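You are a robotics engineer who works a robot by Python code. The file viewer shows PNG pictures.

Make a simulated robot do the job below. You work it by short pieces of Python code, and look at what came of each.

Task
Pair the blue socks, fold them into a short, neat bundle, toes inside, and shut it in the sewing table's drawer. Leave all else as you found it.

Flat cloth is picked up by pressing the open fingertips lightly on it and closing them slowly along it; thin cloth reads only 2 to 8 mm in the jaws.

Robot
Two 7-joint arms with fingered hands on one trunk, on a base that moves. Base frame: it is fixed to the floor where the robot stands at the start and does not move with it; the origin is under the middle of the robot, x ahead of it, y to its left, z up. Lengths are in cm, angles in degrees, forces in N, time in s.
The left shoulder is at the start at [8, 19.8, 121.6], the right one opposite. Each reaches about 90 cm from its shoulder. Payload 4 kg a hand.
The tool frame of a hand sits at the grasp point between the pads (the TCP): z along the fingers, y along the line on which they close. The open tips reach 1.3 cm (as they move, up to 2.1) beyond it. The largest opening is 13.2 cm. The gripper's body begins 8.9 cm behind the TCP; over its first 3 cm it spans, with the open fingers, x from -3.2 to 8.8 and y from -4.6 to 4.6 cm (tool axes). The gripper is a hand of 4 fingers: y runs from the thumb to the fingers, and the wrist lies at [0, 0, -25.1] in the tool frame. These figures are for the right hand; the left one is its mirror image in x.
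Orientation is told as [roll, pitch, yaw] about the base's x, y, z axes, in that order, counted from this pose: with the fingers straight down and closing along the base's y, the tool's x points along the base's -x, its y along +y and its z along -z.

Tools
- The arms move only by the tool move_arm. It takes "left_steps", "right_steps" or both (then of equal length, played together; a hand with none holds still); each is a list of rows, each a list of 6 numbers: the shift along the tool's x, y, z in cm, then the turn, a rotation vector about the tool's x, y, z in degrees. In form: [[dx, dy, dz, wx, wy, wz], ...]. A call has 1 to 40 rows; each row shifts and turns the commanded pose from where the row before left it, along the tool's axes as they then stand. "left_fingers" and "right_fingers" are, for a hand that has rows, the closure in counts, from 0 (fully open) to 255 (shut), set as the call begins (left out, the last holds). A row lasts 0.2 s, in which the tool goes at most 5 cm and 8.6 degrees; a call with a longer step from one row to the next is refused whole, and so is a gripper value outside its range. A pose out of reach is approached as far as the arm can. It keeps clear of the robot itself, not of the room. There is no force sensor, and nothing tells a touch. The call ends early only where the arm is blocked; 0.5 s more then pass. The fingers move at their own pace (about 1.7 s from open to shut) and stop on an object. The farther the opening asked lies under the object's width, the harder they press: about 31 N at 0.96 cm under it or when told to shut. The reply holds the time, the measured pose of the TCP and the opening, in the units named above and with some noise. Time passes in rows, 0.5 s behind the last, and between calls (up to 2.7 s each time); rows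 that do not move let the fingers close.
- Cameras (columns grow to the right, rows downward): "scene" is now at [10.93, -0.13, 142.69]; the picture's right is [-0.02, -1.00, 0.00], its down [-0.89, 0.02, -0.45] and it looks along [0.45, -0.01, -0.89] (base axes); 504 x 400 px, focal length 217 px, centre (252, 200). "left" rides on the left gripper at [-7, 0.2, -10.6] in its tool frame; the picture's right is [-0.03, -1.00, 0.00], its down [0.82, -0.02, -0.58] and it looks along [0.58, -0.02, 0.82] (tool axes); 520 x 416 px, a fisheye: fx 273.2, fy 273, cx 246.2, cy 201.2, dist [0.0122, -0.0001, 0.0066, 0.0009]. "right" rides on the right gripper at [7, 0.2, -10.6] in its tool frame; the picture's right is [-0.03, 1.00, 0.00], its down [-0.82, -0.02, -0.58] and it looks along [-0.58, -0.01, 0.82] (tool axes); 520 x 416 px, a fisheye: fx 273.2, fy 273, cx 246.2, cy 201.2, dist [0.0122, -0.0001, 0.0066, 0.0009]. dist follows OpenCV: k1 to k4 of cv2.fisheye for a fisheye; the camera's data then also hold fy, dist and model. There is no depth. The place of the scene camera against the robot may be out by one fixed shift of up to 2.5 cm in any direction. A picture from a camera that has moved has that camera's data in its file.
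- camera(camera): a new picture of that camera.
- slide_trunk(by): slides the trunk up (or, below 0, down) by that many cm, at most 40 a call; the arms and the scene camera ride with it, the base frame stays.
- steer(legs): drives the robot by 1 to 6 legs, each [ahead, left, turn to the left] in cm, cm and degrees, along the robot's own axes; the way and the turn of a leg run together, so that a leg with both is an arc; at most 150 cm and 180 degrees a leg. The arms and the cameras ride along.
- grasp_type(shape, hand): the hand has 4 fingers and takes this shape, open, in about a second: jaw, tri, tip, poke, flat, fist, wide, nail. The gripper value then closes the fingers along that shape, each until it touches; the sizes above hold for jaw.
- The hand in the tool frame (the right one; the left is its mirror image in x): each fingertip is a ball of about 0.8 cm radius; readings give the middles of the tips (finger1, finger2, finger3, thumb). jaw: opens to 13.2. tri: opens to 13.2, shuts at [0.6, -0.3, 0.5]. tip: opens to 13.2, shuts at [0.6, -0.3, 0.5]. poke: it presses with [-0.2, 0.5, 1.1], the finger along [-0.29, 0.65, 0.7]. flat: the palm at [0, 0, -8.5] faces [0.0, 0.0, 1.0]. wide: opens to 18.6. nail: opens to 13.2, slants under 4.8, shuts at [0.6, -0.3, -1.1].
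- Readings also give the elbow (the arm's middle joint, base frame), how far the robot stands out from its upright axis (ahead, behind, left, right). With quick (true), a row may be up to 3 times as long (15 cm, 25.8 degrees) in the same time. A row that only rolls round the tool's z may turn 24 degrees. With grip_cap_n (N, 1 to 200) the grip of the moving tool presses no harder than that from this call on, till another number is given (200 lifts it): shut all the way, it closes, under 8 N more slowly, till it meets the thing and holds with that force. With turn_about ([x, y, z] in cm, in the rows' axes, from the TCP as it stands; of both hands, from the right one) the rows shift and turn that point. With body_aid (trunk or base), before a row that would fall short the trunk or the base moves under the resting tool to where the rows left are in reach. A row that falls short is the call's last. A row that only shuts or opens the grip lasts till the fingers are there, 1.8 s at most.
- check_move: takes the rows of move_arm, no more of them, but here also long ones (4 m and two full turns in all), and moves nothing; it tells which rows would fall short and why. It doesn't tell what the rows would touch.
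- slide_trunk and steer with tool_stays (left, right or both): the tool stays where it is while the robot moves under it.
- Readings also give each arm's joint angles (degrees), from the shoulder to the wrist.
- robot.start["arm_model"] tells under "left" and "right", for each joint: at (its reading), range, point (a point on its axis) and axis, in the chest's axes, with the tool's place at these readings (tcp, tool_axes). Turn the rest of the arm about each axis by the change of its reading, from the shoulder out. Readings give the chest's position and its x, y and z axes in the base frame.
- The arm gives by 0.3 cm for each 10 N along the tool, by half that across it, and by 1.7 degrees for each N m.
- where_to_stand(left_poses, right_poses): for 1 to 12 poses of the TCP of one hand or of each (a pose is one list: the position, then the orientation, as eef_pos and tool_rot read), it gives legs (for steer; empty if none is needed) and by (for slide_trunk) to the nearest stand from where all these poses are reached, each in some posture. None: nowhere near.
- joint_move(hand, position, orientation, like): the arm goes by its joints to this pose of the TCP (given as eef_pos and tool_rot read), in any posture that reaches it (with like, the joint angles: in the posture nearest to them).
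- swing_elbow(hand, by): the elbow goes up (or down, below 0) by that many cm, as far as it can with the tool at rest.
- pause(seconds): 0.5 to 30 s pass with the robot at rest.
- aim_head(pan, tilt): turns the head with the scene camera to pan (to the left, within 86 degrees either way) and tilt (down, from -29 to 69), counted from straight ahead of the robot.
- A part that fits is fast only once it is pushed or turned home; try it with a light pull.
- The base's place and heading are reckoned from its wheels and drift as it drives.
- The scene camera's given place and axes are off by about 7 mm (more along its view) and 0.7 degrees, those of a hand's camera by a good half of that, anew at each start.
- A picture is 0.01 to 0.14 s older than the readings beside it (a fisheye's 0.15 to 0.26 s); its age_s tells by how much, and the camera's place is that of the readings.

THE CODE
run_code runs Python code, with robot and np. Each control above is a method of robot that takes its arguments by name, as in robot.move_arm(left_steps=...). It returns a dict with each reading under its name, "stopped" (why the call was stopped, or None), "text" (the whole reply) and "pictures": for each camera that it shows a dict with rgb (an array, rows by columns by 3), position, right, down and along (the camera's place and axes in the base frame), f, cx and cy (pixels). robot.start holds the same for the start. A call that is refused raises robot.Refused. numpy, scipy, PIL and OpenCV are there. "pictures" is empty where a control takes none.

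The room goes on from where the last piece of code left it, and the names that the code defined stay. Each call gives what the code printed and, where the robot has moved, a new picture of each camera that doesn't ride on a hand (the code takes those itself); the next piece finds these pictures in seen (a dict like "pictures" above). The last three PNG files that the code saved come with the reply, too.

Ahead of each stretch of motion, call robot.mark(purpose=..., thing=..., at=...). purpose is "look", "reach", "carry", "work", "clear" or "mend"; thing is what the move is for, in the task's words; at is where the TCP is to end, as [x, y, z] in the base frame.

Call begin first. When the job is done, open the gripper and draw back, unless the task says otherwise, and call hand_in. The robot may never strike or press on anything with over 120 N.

Request:
begin()

```text
The code runs in /workdir/runs/start0.
t: 0.0
left_eef_pos: [39.46, 23.29, 82.62]
left_tool_rot: [0.1, 0.0, -0.1]
left_opening: 13.19
left_shape: jaw
left_fingertips: [[-1.84, 7.38, 0.57], [1.79, 7.4, 0.52], [1.85, -7.42, 0.5], [-1.79, -7.41, 0.54]]
left_joint angles: [6.4, -48.4, 92.3, 66.0, 55.2, -141.8, 138.8]
left_elbow: [9.6, 19.95, 100.77]
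right_eef_pos: [31.04, -6.48, 82.73]
right_tool_rot: [0.0, 0.0, 0.0]
right_opening: 13.18
right_shape: jaw
right_fingertips: [[1.73, 7.44, 0.52], [-1.81, 7.38, 0.52], [-1.81, -7.46, 0.5], [1.78, -7.39, 0.48]]
right_joint angles: [-29.9, -48.4, 74.1, 92.4, 105.8, 163.9, 45.7]
right_elbow: [6.42, -20.8, 96.66]
trunk travel left (down, up): [-62.5, 21.5]
robot x, y, heading: [0.05, 0.45, -0.1]
stands out: [49.0, 27.5, 31.6, 33.9]
chest position: [-0.06, -0.0, 121.53]
chest axes: [[1.0, 0.0, -0.0009], [0.0, 1.0, -0.0002], [0.0009, 0.0002, 1.0]]
head pan, tilt: [-1.2, 63.0]
at 0 s; pictures: scene
```

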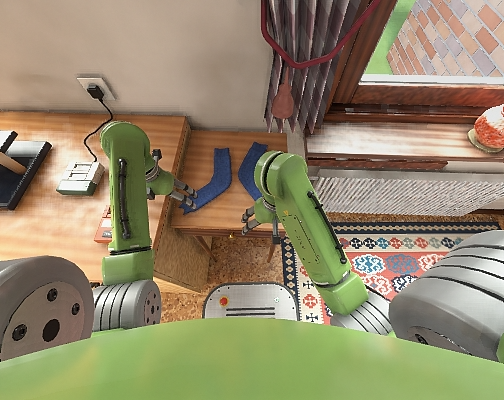

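```python
from PIL import Image
import cv2, json
print(robot.start.keys())
def save(p,name,scale=2,crop=None):
    im=Image.fromarray(p['rgb'])
    if crop: im=im.crop(crop)
    im=im.resize((int(im.width*scale),int(im.height*scale)),Image.LANCZOS)
    im.save(name)
pics={}
for c in ['scene','left','right']:
    r=robot.camera(camera=c)
    p=r['pictures'][c]; pics[c]=p
    print(c,{k:v for k,v in p.items() if k!='rgb'})
save(pics['scene'],'s.png',4,(130,90,370,330))
save(pics['left'],'l.png',2)
save(pics['right'],'r.png',2)
print(robot.start['arm_model'])
```

```text
dict_keys(['stopped', 'text', 't', 'left_eef_pos', 'left_tool_rot', 'left_opening', 'left_shape', 'left_fingertips', 'left_joint angles', 'left_elbow', 'right_eef_pos', 'right_tool_rot', 'right_opening', 'right_shape', 'right_fingertips', 'right_joint angles', 'right_elbow', 'trunk travel left (down, up)', 'robot x, y, heading', 'stands out', 'chest position', 'chest axes', 'head pan, tilt', 'pictures', 'arm_model'])
scene {'position': array([ 1.0930e+01, -1.3000e-01,  1.4269e+02]), 'right': array([-2.080e-02, -9.998e-01,  2.000e-04]), 'down': array([-0.8915,  0.0185, -0.4525]), 'along': array([ 0.4524, -0.0096, -0.8917]), 'f': 217.1, 'cx': 252.0, 'cy': 200.0, 'age_s': 0.016}
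left {'position': array([46.4 , 23.35, 93.19]), 'right': array([ 0.025 , -0.9997, -0.0014]), 'down': array([-0.8159, -0.0212,  0.5777]), 'along': array([-0.5776, -0.0133, -0.8162]), 'f': 273.2, 'cx': 246.2, 'cy': 201.2, 'fy': 273.0, 'dist': array([ 0.0122, -0.0001,  0.0066,  0.0009]), 'model': 'fisheye', 'age_s': 0.168}
right {'position': array([24.13, -6.47, 93.59]), 'right': array([0.0242, 0.9997, 0.0013]), 'down': array([ 0.8171, -0.0206,  0.5762]), 'along': array([ 0.5761, -0.0129, -0.8173]), 'f': 273.2, 'cx': 246.2, 'cy': 201.2, 'fy': 273.0, 'dist': array([ 0.0122, -0.0001,  0.0066,  0.0009]), 'model': 'fisheye', 'age_s': 0.162}
{'left': {'at': [6.38, -48.39, 92.3, 65.95, 55.21, -141.77, 138.82], 'range': [[-107.0, 107.0], [-66.0, 124.0], [-26.0, 95.0], [2.0, 147.0], [-164.0, 164.0], [-164.0, 164.0], [-172.0, 172.0]], 'point': [[7.89, 19.73, 10.03], [7.9, 19.73, 0.02], [-4.57, 18.34, -11.14], [9.59, 19.92, -20.73], [19.93, 21.08, -20.79], [39.32, 23.24, -13.72], [39.33, 23.25, -20.72]], 'axis': [[-0.0009, -0.0002, 1.0], [0.111, -0.9938, -0.0001], [0.111, -0.9938, -0.0001], [0.111, -0.9938, -0.0001], [-0.9344, -0.1044, -0.3406], [-0.6532, -0.5701, 0.4982], [-0.0018, -0.0014, 1.0]], 'slides': [False, False, False, False, False, False, False], 'tcp': [39.36, 23.28, -38.86], 'tool_axes': [[-1.0, 0.001, -0.0018], [0.001, 1.0, 0.0014], [0.0018, 0.0014, -1.0]]}, 'right': {'at': [-29.91, -48.4, 74.08, 92.36, 105.82, 163.86, 45.74], 'range': [[-107.0, 107.0], [-66.0, 124.0], [-26.0, 95.0], [2.0, 147.0], [-164.0, 164.0], [-164.0, 164.0], [-172.0, 172.0]], 'point': [[7.89, -19.78, 10.02], [7.9, -19.78, 0.02], [-2.98, -26.04, -11.14], [6.15, -20.79, -24.71], [15.09, -15.64, -23.29], [30.95, -6.51, -13.52], [30.96, -6.51, -20.52]], 'axis': [[0.0009, 0.0002, -1.0], [0.4987, -0.8668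, 0.0003], [0.4987, -0.8668, 0.0003], [0.4987, -0.8668, 0.0003], [0.7646, 0.4401, 0.4709], [0.6048, 0.6202, -0.4995], [0.0009, 0.0002, -1.0]], 'slides': [False, False, False, False, False, False, False], 'tcp': [30.98, -6.51, -38.65], 'tool_axes': [[-1.0, 0.0, -0.0009], [0.0, 1.0, 0.0002], [0.0009, 0.0002, -1.0]]}}
at 0 s; pictures: s.png, l.png, r.png
```

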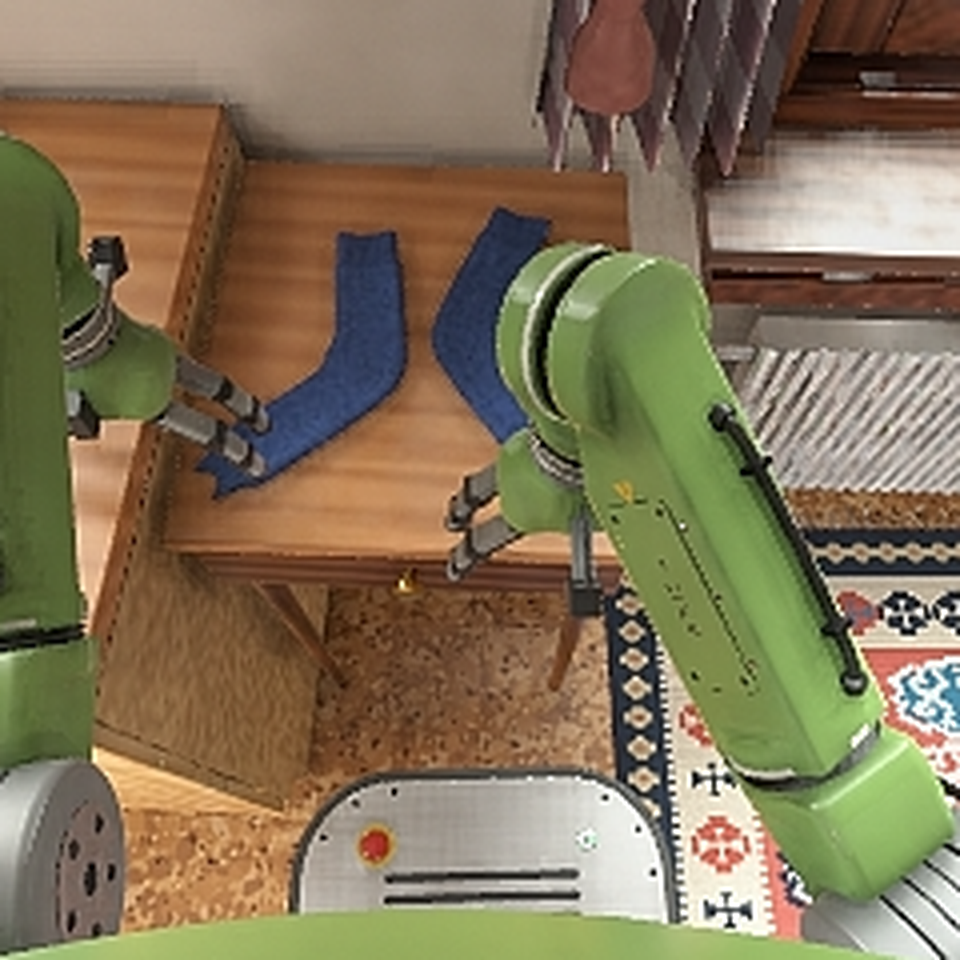

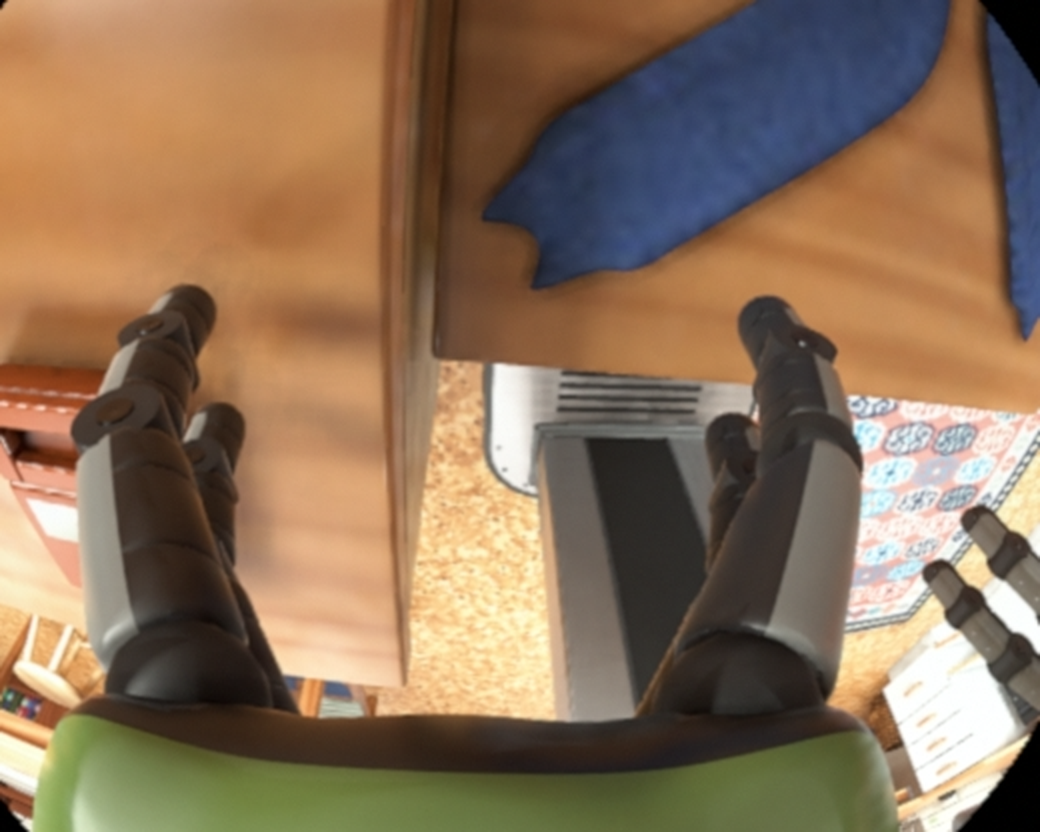

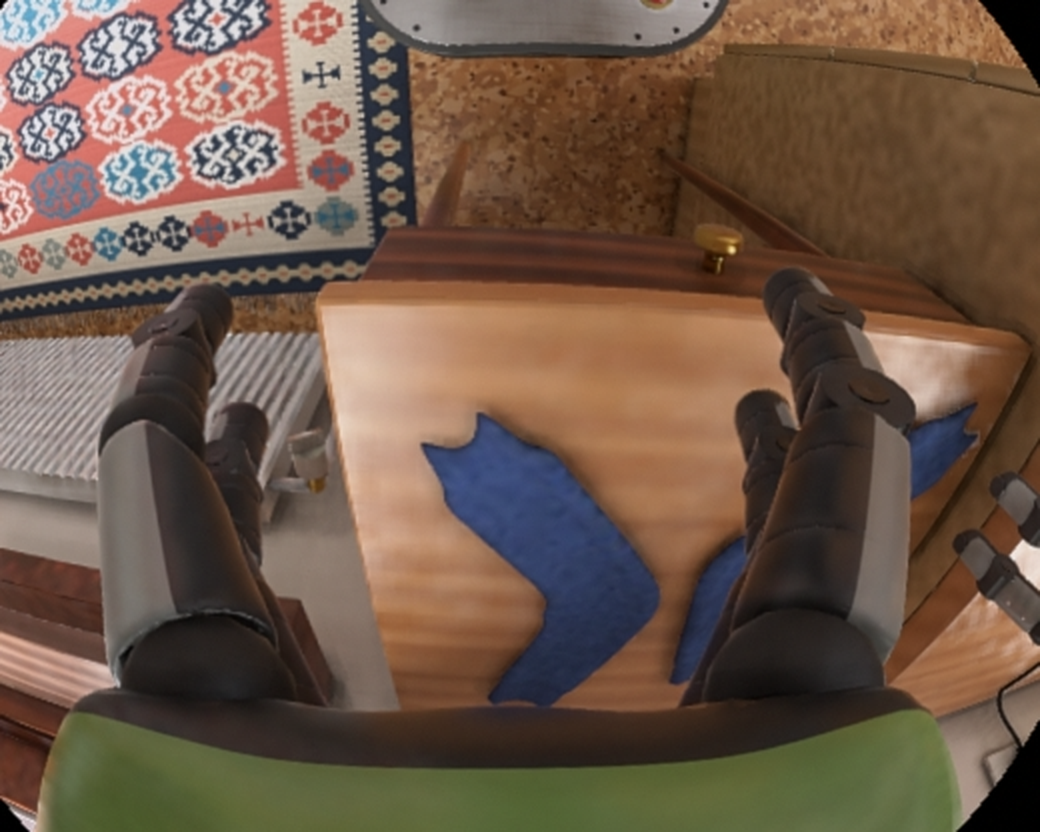

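```python
def ray(p,u,v):
    if p.get('model')=='fisheye':
        K=np.array([[p['f'],0,p['cx']],[0,p['fy'],p['cy']],[0,0,1.]])
        xd=(u-p['cx'])/p['f']; yd=(v-p['cy'])/p['fy']
        td=np.hypot(xd,yd); k=p['dist']; t=td
        for _ in range(20):
            t=td/(1+k[0]*t**2+k[1]*t**4+k[2]*t**6+k[3]*t**8)
        s=np.sin(t)/max(td,1e-9)
        d=xd*s*p['right']+yd*s*p['down']+np.cos(t)*p['along']
    else:
        d=(u-p['cx'])/p['f']*p['right']+(v-p['cy'])/p['f']*p['down']+p['along']
    return np.array(p['position'],float),d/np.linalg.norm(d)
def proj(p,X):
    X=np.asarray(X,float)-p['position']
    x=X@p['right'];y=X@p['down'];z=X@p['along']
    if p.get('model')=='fisheye':
        r=np.hypot(x,y);t=np.arctan2(r,z);k=p['dist']
        td=t*(1+k[0]*t**2+k[1]*t**4+k[2]*t**6+k[3]*t**8)
        return np.stack([p['cx']+p['f']*td*x/np.maximum(r,1e-9),p['cy']+p['fy']*td*y/np.maximum(r,1e-9)],-1)
    return np.stack([p['cx']+p['f']*x/z,p['cy']+p['f']*y/z],-1)
def onz(p,u,v,z):
    o,d=ray(p,u,v); return o+d*(z-o[2])/d[2]
def tri(obs):
    A=np.zeros((3,3));b=np.zeros(3);rs=[]
    for p,u,v in obs:
        o,d=ray(p,u,v);M=np.eye(3)-np.outer(d,d);A+=M;b+=M@o;rs.append((o,M))
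    X=np.linalg.solve(A,b)
    return X.round(2),[round(float(np.linalg.norm(M@(X-o))),2) for o,M in rs]
S,L,R=pics['scene'],pics['left'],pics['right']
def sc(u,v): return (S,130+u/4-.375,90+v/4-.375)
def l2(u,v): return (L,u/2-.25,v/2-.25)
def r2(u,v): return (R,u/2-.25,v/2-.25)
print('Lsock tip1',tri([l2(483,217),r2(978,436)]),tri([l2(483,217),r2(978,436),sc(195,469)]))
print('Lsock tip2',tri([l2(532,289),r2(976,402)]),tri([l2(532,289),r2(976,402),sc(216,499)]))
print('Rsock tip',tri([l2(1027,340),r2(480,411)]))
print('table FL',tri([l2(436,357),r2(1031,345)]),tri([l2(436,357),r2(1031,345),sc(163,545)]))
print('knob',tri([r2(718,238),sc(406,586)]))
print('cuffR',tri([r2(489,699),sc(551,219)]))
print('cuffL',tri([r2(672,684),sc(395,232)]))
```

```text
Lsock tip1 (array([41.06, 23.56, 74.21]), [0.05, 0.05]) (array([41.76, 23.84, 74.94]), [0.58, 1.03, 1.36])
Lsock tip2 (array([38.36, 21.63, 74.21]), [0.12, 0.12]) (array([39.08, 21.89, 74.88]), [0.51, 0.98, 1.22])
Rsock tip (array([38.09, -7.24, 74.05]), [0.22, 0.22])
table FL (array([34.79, 25.48, 73.61]), [0.03, 0.03]) (array([35.46, 25.77, 74.21]), [0.46, 0.94, 1.19])
knob (array([35.  ,  7.23, 62.87]), [1.14, 1.14])
cuffR (array([72.8 , -7.93, 72.05]), [0.05, 0.05])
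cuffL (array([70.67,  8.53, 72.73]), [0.22, 0.22])
at 0 s; pictures: none, as the robot has not moved
```

```python
from PIL import ImageDraw
def ortho(p,z,xr=(25,85),yr=(-25,35),k=15,name=None,grid=5):
    xs=np.arange(xr[1],xr[0],-1/k); ys=np.arange(yr[1],yr[0],-1/k)
    X,Y=np.meshgrid(xs,ys,indexing='ij')
    uv=proj(p,np.stack([X,Y,np.full_like(X,z)],-1)).astype(np.float32)
    im=cv2.remap(p['rgb'],uv[...,0],uv[...,1],cv2.INTER_CUBIC)
    raw=im.copy()
    I=Image.fromarray(im);d=ImageDraw.Draw(I,'RGBA')
    if grid:
        for x in range(int(np.ceil(xr[0]/grid))*grid,int(xr[1])+1,grid):
            v=(xr[1]-x)*k; d.line([(0,v),(I.width,v)],fill=(255,255,255,70)); d.text((2,v+1),str(x),fill=(255,255,0))
        for y in range(int(np.ceil(yr[0]/grid))*grid,int(yr[1])+1,grid):
            u=(yr[1]-y)*k; d.line([(u,0),(u,I.height)],fill=(255,255,255,70)); d.text((u+2,2),str(y),fill=(255,255,0))
    if name: I.save(name)
    return raw
# scene camera shift estimate
pts=[([41.06,23.56,74.21],sc(195,469)),([38.36,21.63,74.21],sc(216,499)),([34.79,25.48,73.61],sc(163,545))]
for X,o in pts: print(X,onz(*o,X[2]))
ortho(S,74,name='s.png');ortho(L,74,name='l.png');ortho(R,74,name='r.png')
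```

```text
[41.06, 23.56, 74.21] [43.52043692 24.81395329 74.21      ]
[38.36, 21.63, 74.21] [40.64235857 22.64223976 74.21      ]
[34.79, 25.48, 73.61] [36.78586485 26.78805067 73.61      ]
at 0 s; pictures: s.png, l.png, r.png
```

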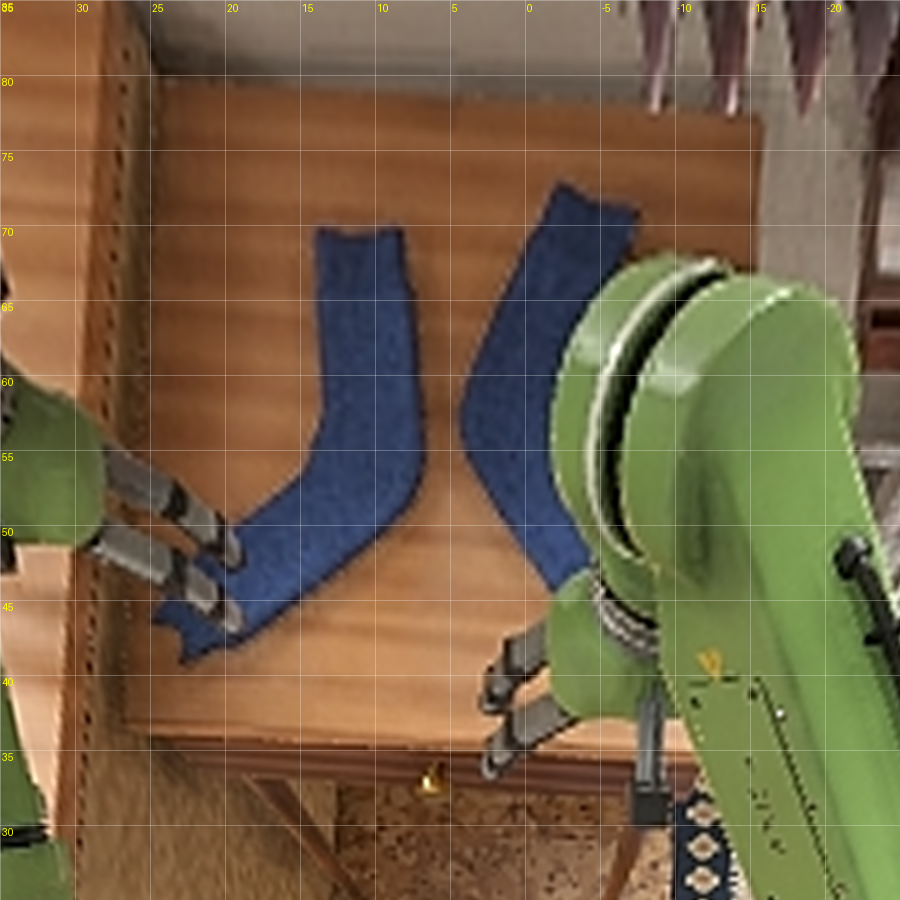

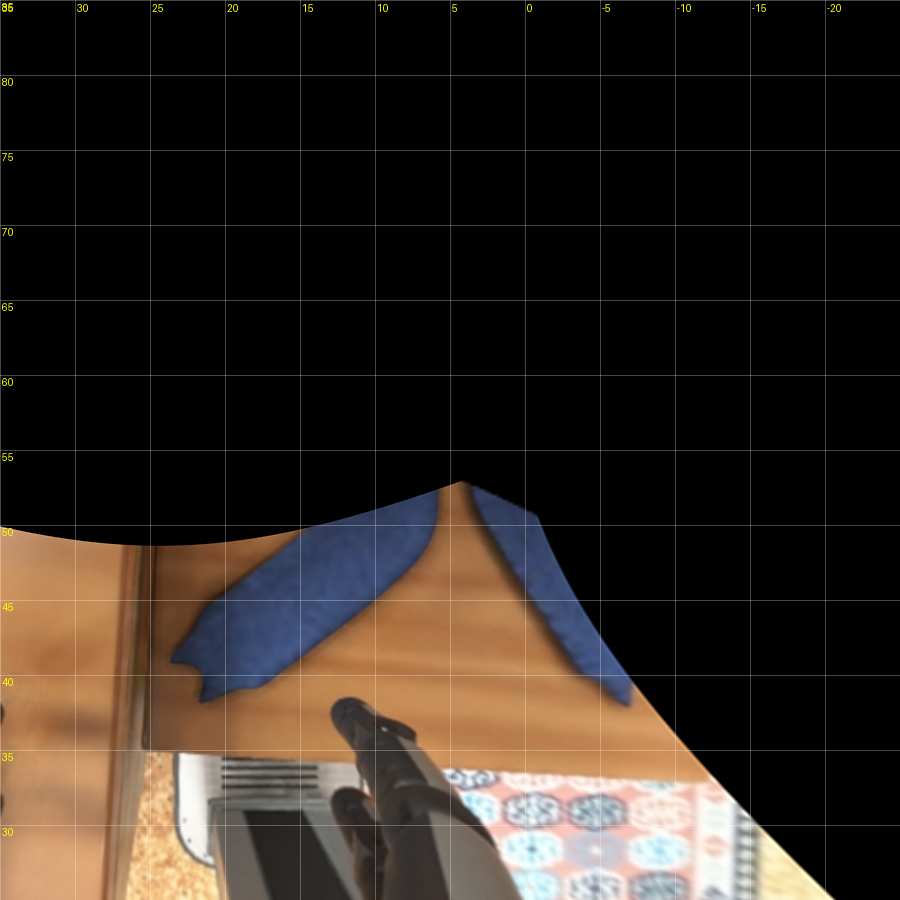

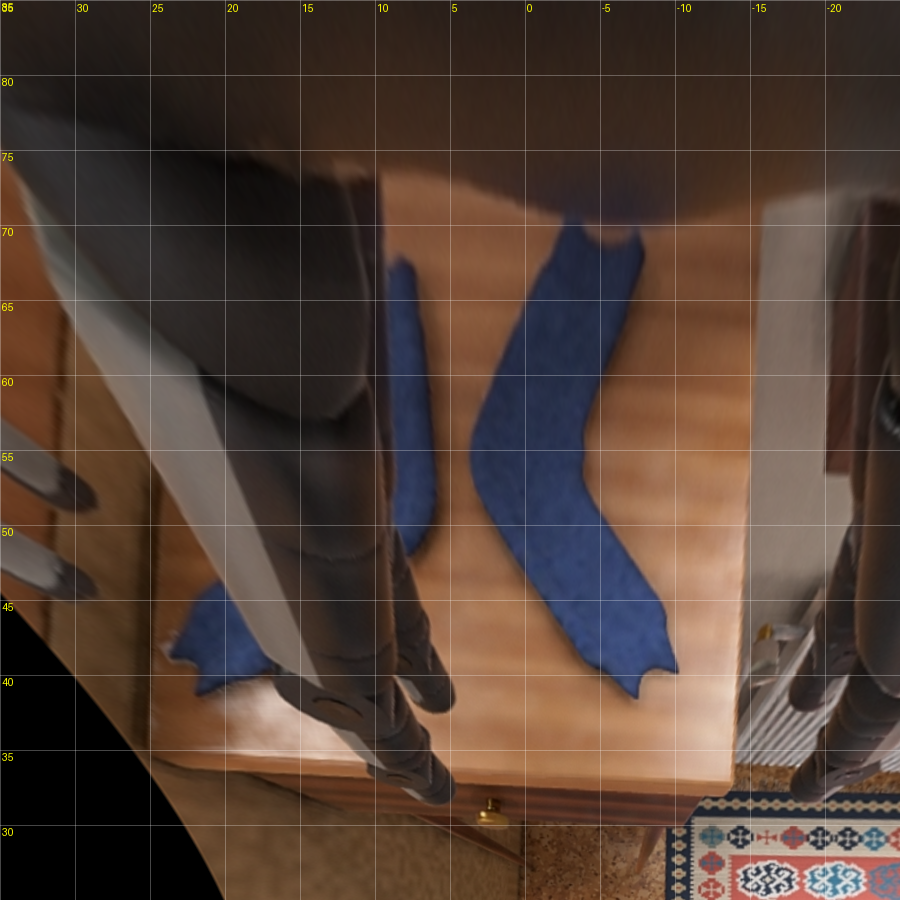

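```python
def avgcam(c,n=6):
    ps=[robot.camera(camera=c)['pictures'][c] for _ in range(n)]
    p=dict(ps[-1]); p['rgb']=np.mean([q['rgb'].astype(float) for q in ps],0).round().astype(np.uint8)
    for k in ['position','right','down','along']: p[k]=np.mean([q[k] for q in ps],0)
    return p
S=avgcam('scene');L=avgcam('left');R=avgcam('right')
def enh(p,crop,name,scale=4,g=0.7):
    a=(255*(p['rgb']/255.)**g).astype(np.uint8)
    save({'rgb':a},name,scale,crop)
enh(L,(220,0,520,200),'l.png',4)
enh(R,(150,90,420,370),'r.png',4)
enh(S,(0,0,504,400),'s.png',2.6,0.85)
```

```text
at 0 s; pictures: l.png, r.png, s.png
```

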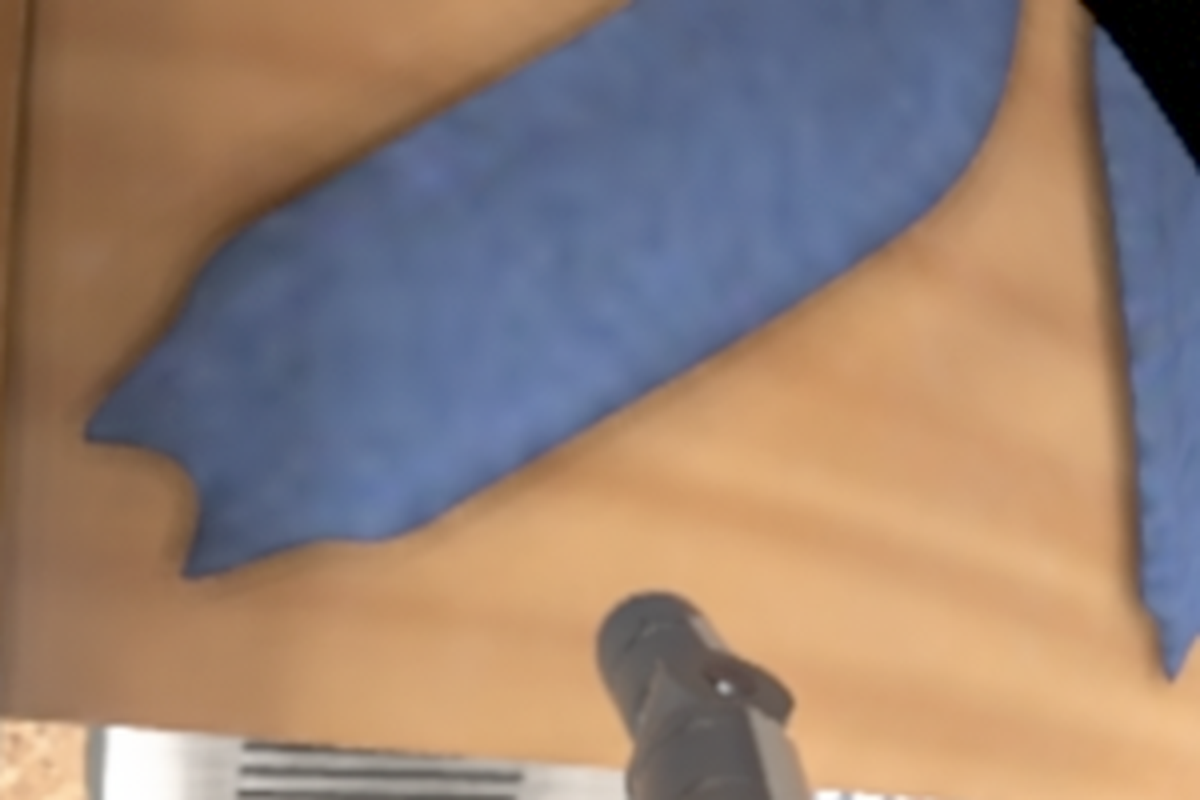

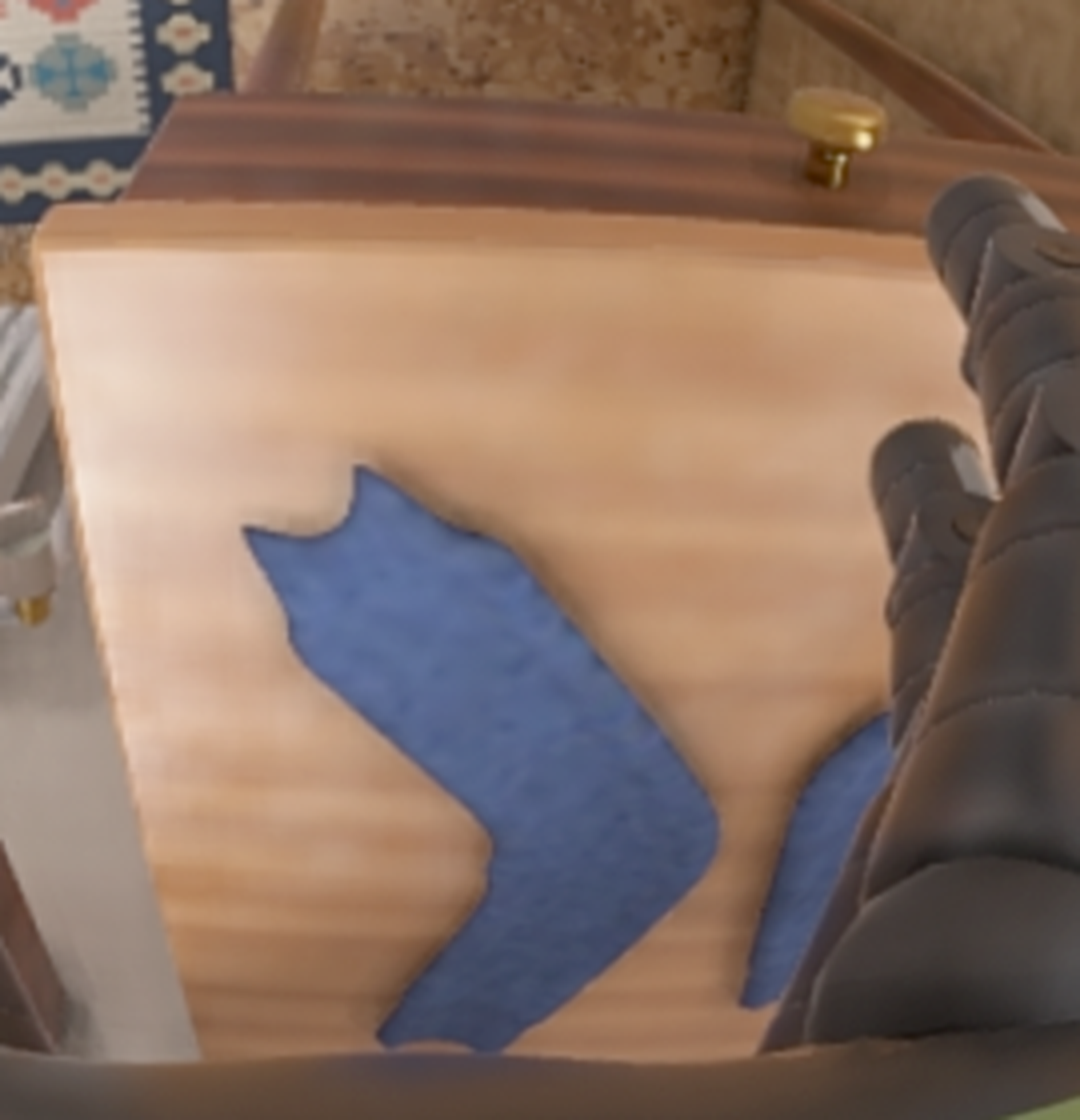

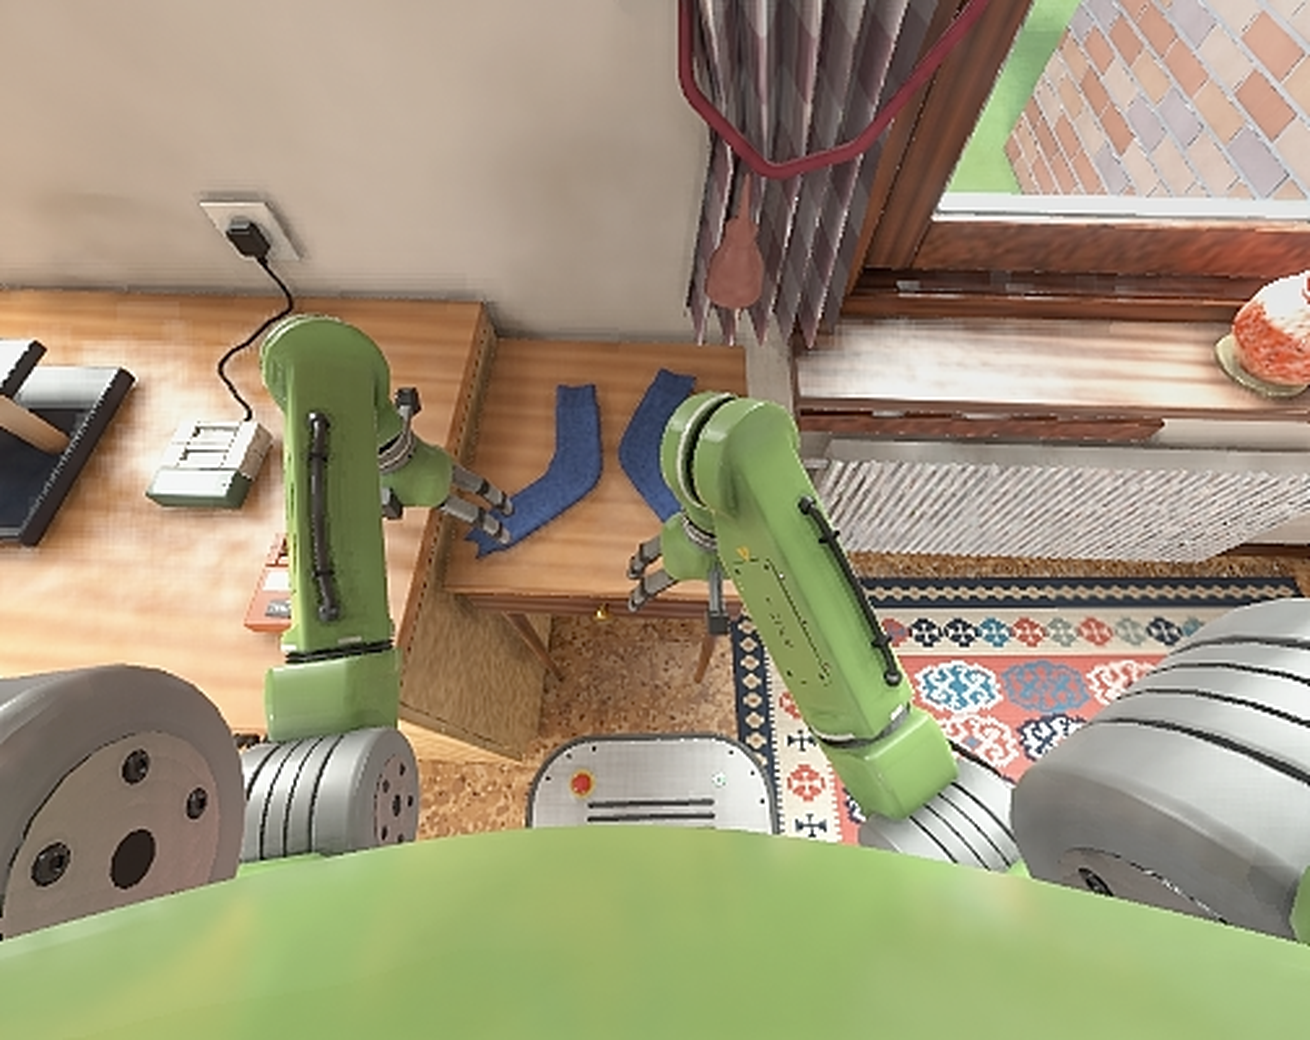

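```python
from scipy.spatial.transform import Rotation as Rot
from scipy.optimize import least_squares
R0=np.array([[-1,0,0],[0,1,0],[0,0,-1.]])
def Rm(rpy): return Rot.from_euler('xyz',rpy,degrees=True).as_matrix()@R0
def rpy(Rx): return Rot.from_matrix(Rx@R0.T).as_euler('xyz',degrees=True)
st=robot.start
def tips(r,h): return np.array(r[h+'_eef_pos'])+np.array(r[h+'_fingertips'])@Rm(r[h+'_tool_rot']).T
for nm,p in [('s.png',S),('l.png',L),('r.png',R)]:
    k=4 if p is S else 2
    I=Image.fromarray(p['rgb']).resize((p['rgb'].shape[1]*k,p['rgb'].shape[0]*k),Image.LANCZOS);d=ImageDraw.Draw(I)
    for h in ['left','right']:
        for X in tips(st,h):
            u,v=(proj(p,X)+.5)*k; rr=0.8/np.linalg.norm(X-p['position'])*p['f']*k
            d.ellipse([u-rr,v-rr,u+rr,v+rr],outline=(255,0,0))
    if p is S: I=I.crop((520,360,1480,1320))
    I.save(nm)
def plane_from_line(p,a,b):
    o,d1=ray(p,*a);_,d2=ray(p,*b);n=np.cross(d1,d2);return o,n/np.linalg.norm(n)
# desk's top edge: left picture line and right picture line
o,n=plane_from_line(L,(389/2,20/2),(384/2,400/2))
for uv in [(893,678),(960,590),(1010,500)]:
    o2,d2=ray(R,uv[0]/2,uv[1]/2); t=((o-o2)@n)/(d2@n); print('desk',o2+t*d2)
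print('desk corner',tri([l2(405,683),(S,400/2.6,720/2.6)]))
for z in [76,77,78,79]: print(z,onz(L,405/2,683/2,z),onz(L,389/2,10,z),onz(L,384/2,150,z))
```

```text
desk [61.64574277 24.81556442 79.94805417]
desk [51.52817752 25.68443526 78.73583656]
desk [44.09405513 26.41016762 77.37100444]
desk corner (array([19.56, 26.88, 80.46]), [0.42, 0.42])
76 [ 9.59475651 28.67695755 76.        ] [47.82008996 26.42485935 76.        ] [38.50173288 26.94753271 76.        ]
77 [11.73584107 28.36707055 77.        ] [47.73747856 26.24598446 77.        ] [38.96120159 26.73825216 77.        ]
78 [13.87692562 28.05718355 78.        ] [47.65486716 26.06710957 78.        ] [39.4206703  26.52897161 78.        ]
79 [16.01801018 27.74729655 79.        ] [47.57225576 25.88823468 79.        ] [39.88013901 26.31969105 79.        ]
at 0 s; pictures: s.png, l.png, r.png
```

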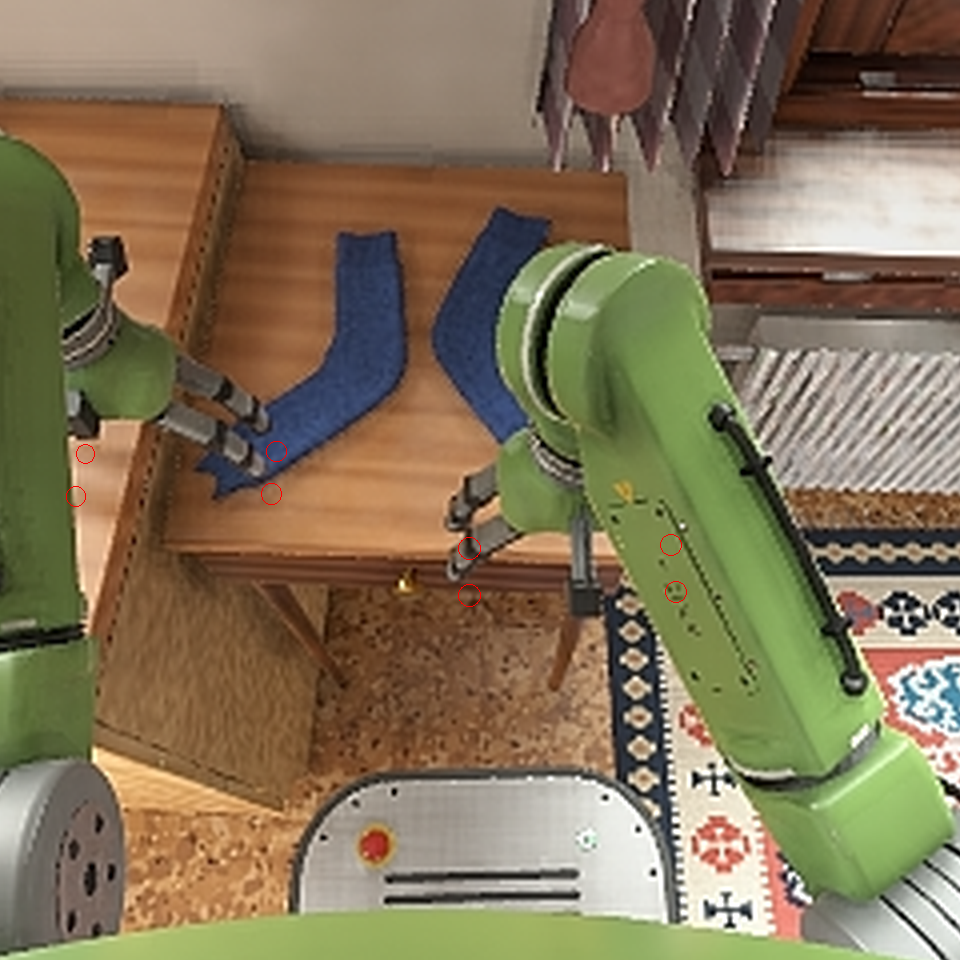

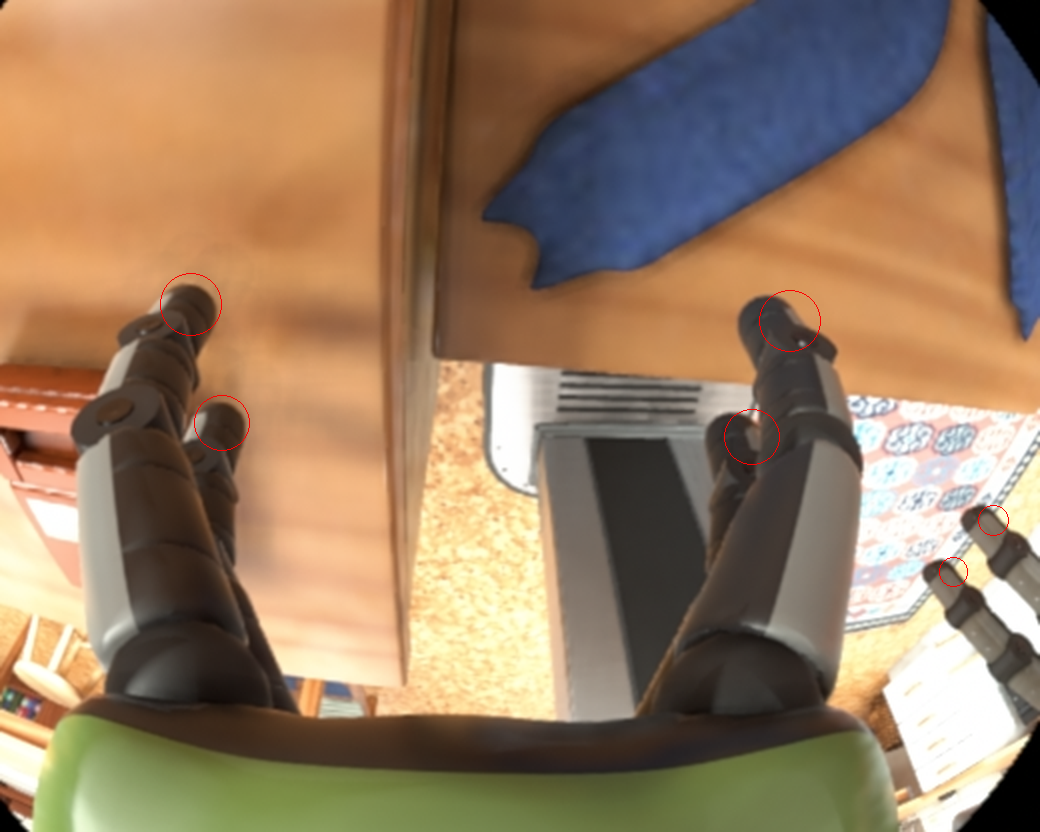

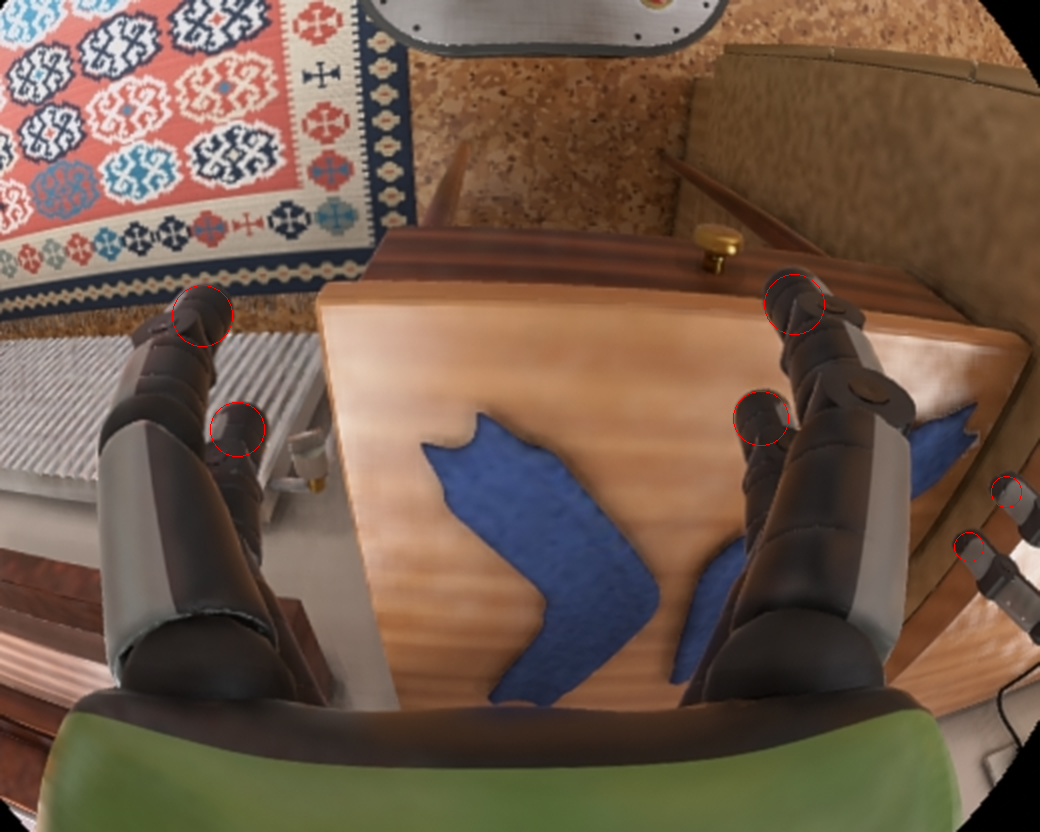

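```python
CAL={'scene':np.zeros(6),'left':np.zeros(6),'right':np.zeros(6)}
def corr(p,c,cal=None):
    v=(CAL if cal is None else cal)[c]
    B=np.stack([p['right'],p['down'],p['along']],1)
    U,_,Vt=np.linalg.svd(B);B=U@Vt
    q=dict(p);q['position']=p['position']+B@v[:3]
    B2=B@Rot.from_rotvec(np.radians(v[3:])).as_matrix()
    q['right'],q['down'],q['along']=B2.T
    return q
TL=tips(st,'left');TR=tips(st,'right');print(TL,TR)
def o_s(u,v): return ('scene',S,130+u/4-.5,90+v/4-.5)
def o_l(u,v): return ('left',L,u/2-.5,v/2-.5)
def o_r(u,v): return ('right',R,u/2-.5,v/2-.5)
KNOWN=[(TL[0],o_l(187,311)),(TL[1],o_l(219,429)),(TL[3],o_l(768,325)),(TL[2],o_l(733,440)),
 (TR[1],o_l(977,521)),(TR[0],o_l(938,576)),
 (TR[3],o_r(202,313)),(TR[2],o_r(240,429)),(TR[0],o_r(794,298)),(TR[1],o_r(763,417)),(TL[2],o_r(1007,490)),(TL[3],o_r(970,547)),
 (TL[3],o_s(262,423)),(TL[2],o_s(256,467)),(TR[1],o_s(455,522)),(TR[0],o_s(455,571))]
FREE={'Lt1':[o_l(483,217),o_r(978,436),o_s(195,469)],'Lt2':[o_l(532,289),o_r(976,402),o_s(216,499)],
'Rt2':[o_l(1027,340),o_r(480,411)],'FL':[o_l(436,357),o_r(1031,345),o_s(163,545)],
'cuffR':[o_r(489,699),o_s(551,219)],'cuffL':[o_r(672,684),o_s(395,232)],'knob':[o_r(718,238),o_s(406,586)]}
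FLAT=['Lt1','Lt2','Rt2','cuffR','cuffL']
def BA(verbose=True):
    names=list(FREE); X0=[tri([(o[1],o[2],o[3]) for o in FREE[n]])[0] for n in names]
    def un(x): return {'scene':x[:6],'left':x[6:12],'right':x[12:18]},x[18:].reshape(-1,3)
    def f(x):
        cal,X=un(x);r=[]
        for P,o in KNOWN: r+=list((proj(corr(o[1],o[0],cal),P)-o[2:4])/1.2)
        for n,P in zip(names,X):
            for o in FREE[n]: r+=list((proj(corr(o[1],o[0],cal),P)-o[2:4])/0.8)
        zs=np.array([X[names.index(n)][2] for n in FLAT]); r+=list((zs-zs.mean())/0.1)
        r+=list(x[:6]/[1.5,1.5,1.5,.5,.5,.5])+list(x[6:12]/[.25,.25,.35,.3,.3,.3])+list(x[12:18]/[.25,.25,.35,.3,.3,.3])
        return np.array(r)
    s=least_squares(f,np.r_[np.zeros(18),np.ravel(X0)],loss='soft_l1')
    cal,X=un(s.x);CAL.update(cal)
    if verbose:
        print({k:v.round(2) for k,v in cal.items()},'rms',np.sqrt(np.mean(s.fun**2)).round(2),'max',abs(s.fun).max().round(1))
        for n,P in zip(names,X): print(n,P.round(2))
BA()
Sc,Lc,Rc=corr(S,'scene'),corr(L,'left'),corr(R,'right')
a=ortho(Sc,74,name='s.png');b=ortho(Rc,74,name='r.png');c=ortho(Lc,74,name='l.png')
```

```text
[[41.31287944 30.66776095 82.06288139]
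 [37.68291972 30.69400917 82.11291622]
 [37.59705402 15.87412412 82.10705043]
 [41.23706606 15.87784091 82.06706794]] [[ 29.31   0.96  82.21]
 [ 32.85   0.9   82.21]
 [ 32.85 -13.94  82.23]
 [ 29.26 -13.87  82.25]]
{'scene': array([ 0.93,  1.82,  0.83, -0.13,  0.  , -0.18]), 'left': array([ 0.35, -0.12, -0.47, -0.11,  0.11, -0.07]), 'right': array([ 0.06,  0.06,  0.02, -0.04, -0.28,  0.08])} rms 0.55 max 1.5
Lt1 [41.26 23.26 74.2 ]
Lt2 [38.5  21.31 74.23]
Rt2 [38.3  -7.45 74.22]
FL [34.94 25.16 73.59]
cuffR [68.03 -8.08 74.22]
cuffL [66.92  7.27 74.24]
knob [33.26  6.01 65.02]
at 0 s; pictures: s.png, r.png, l.png
```

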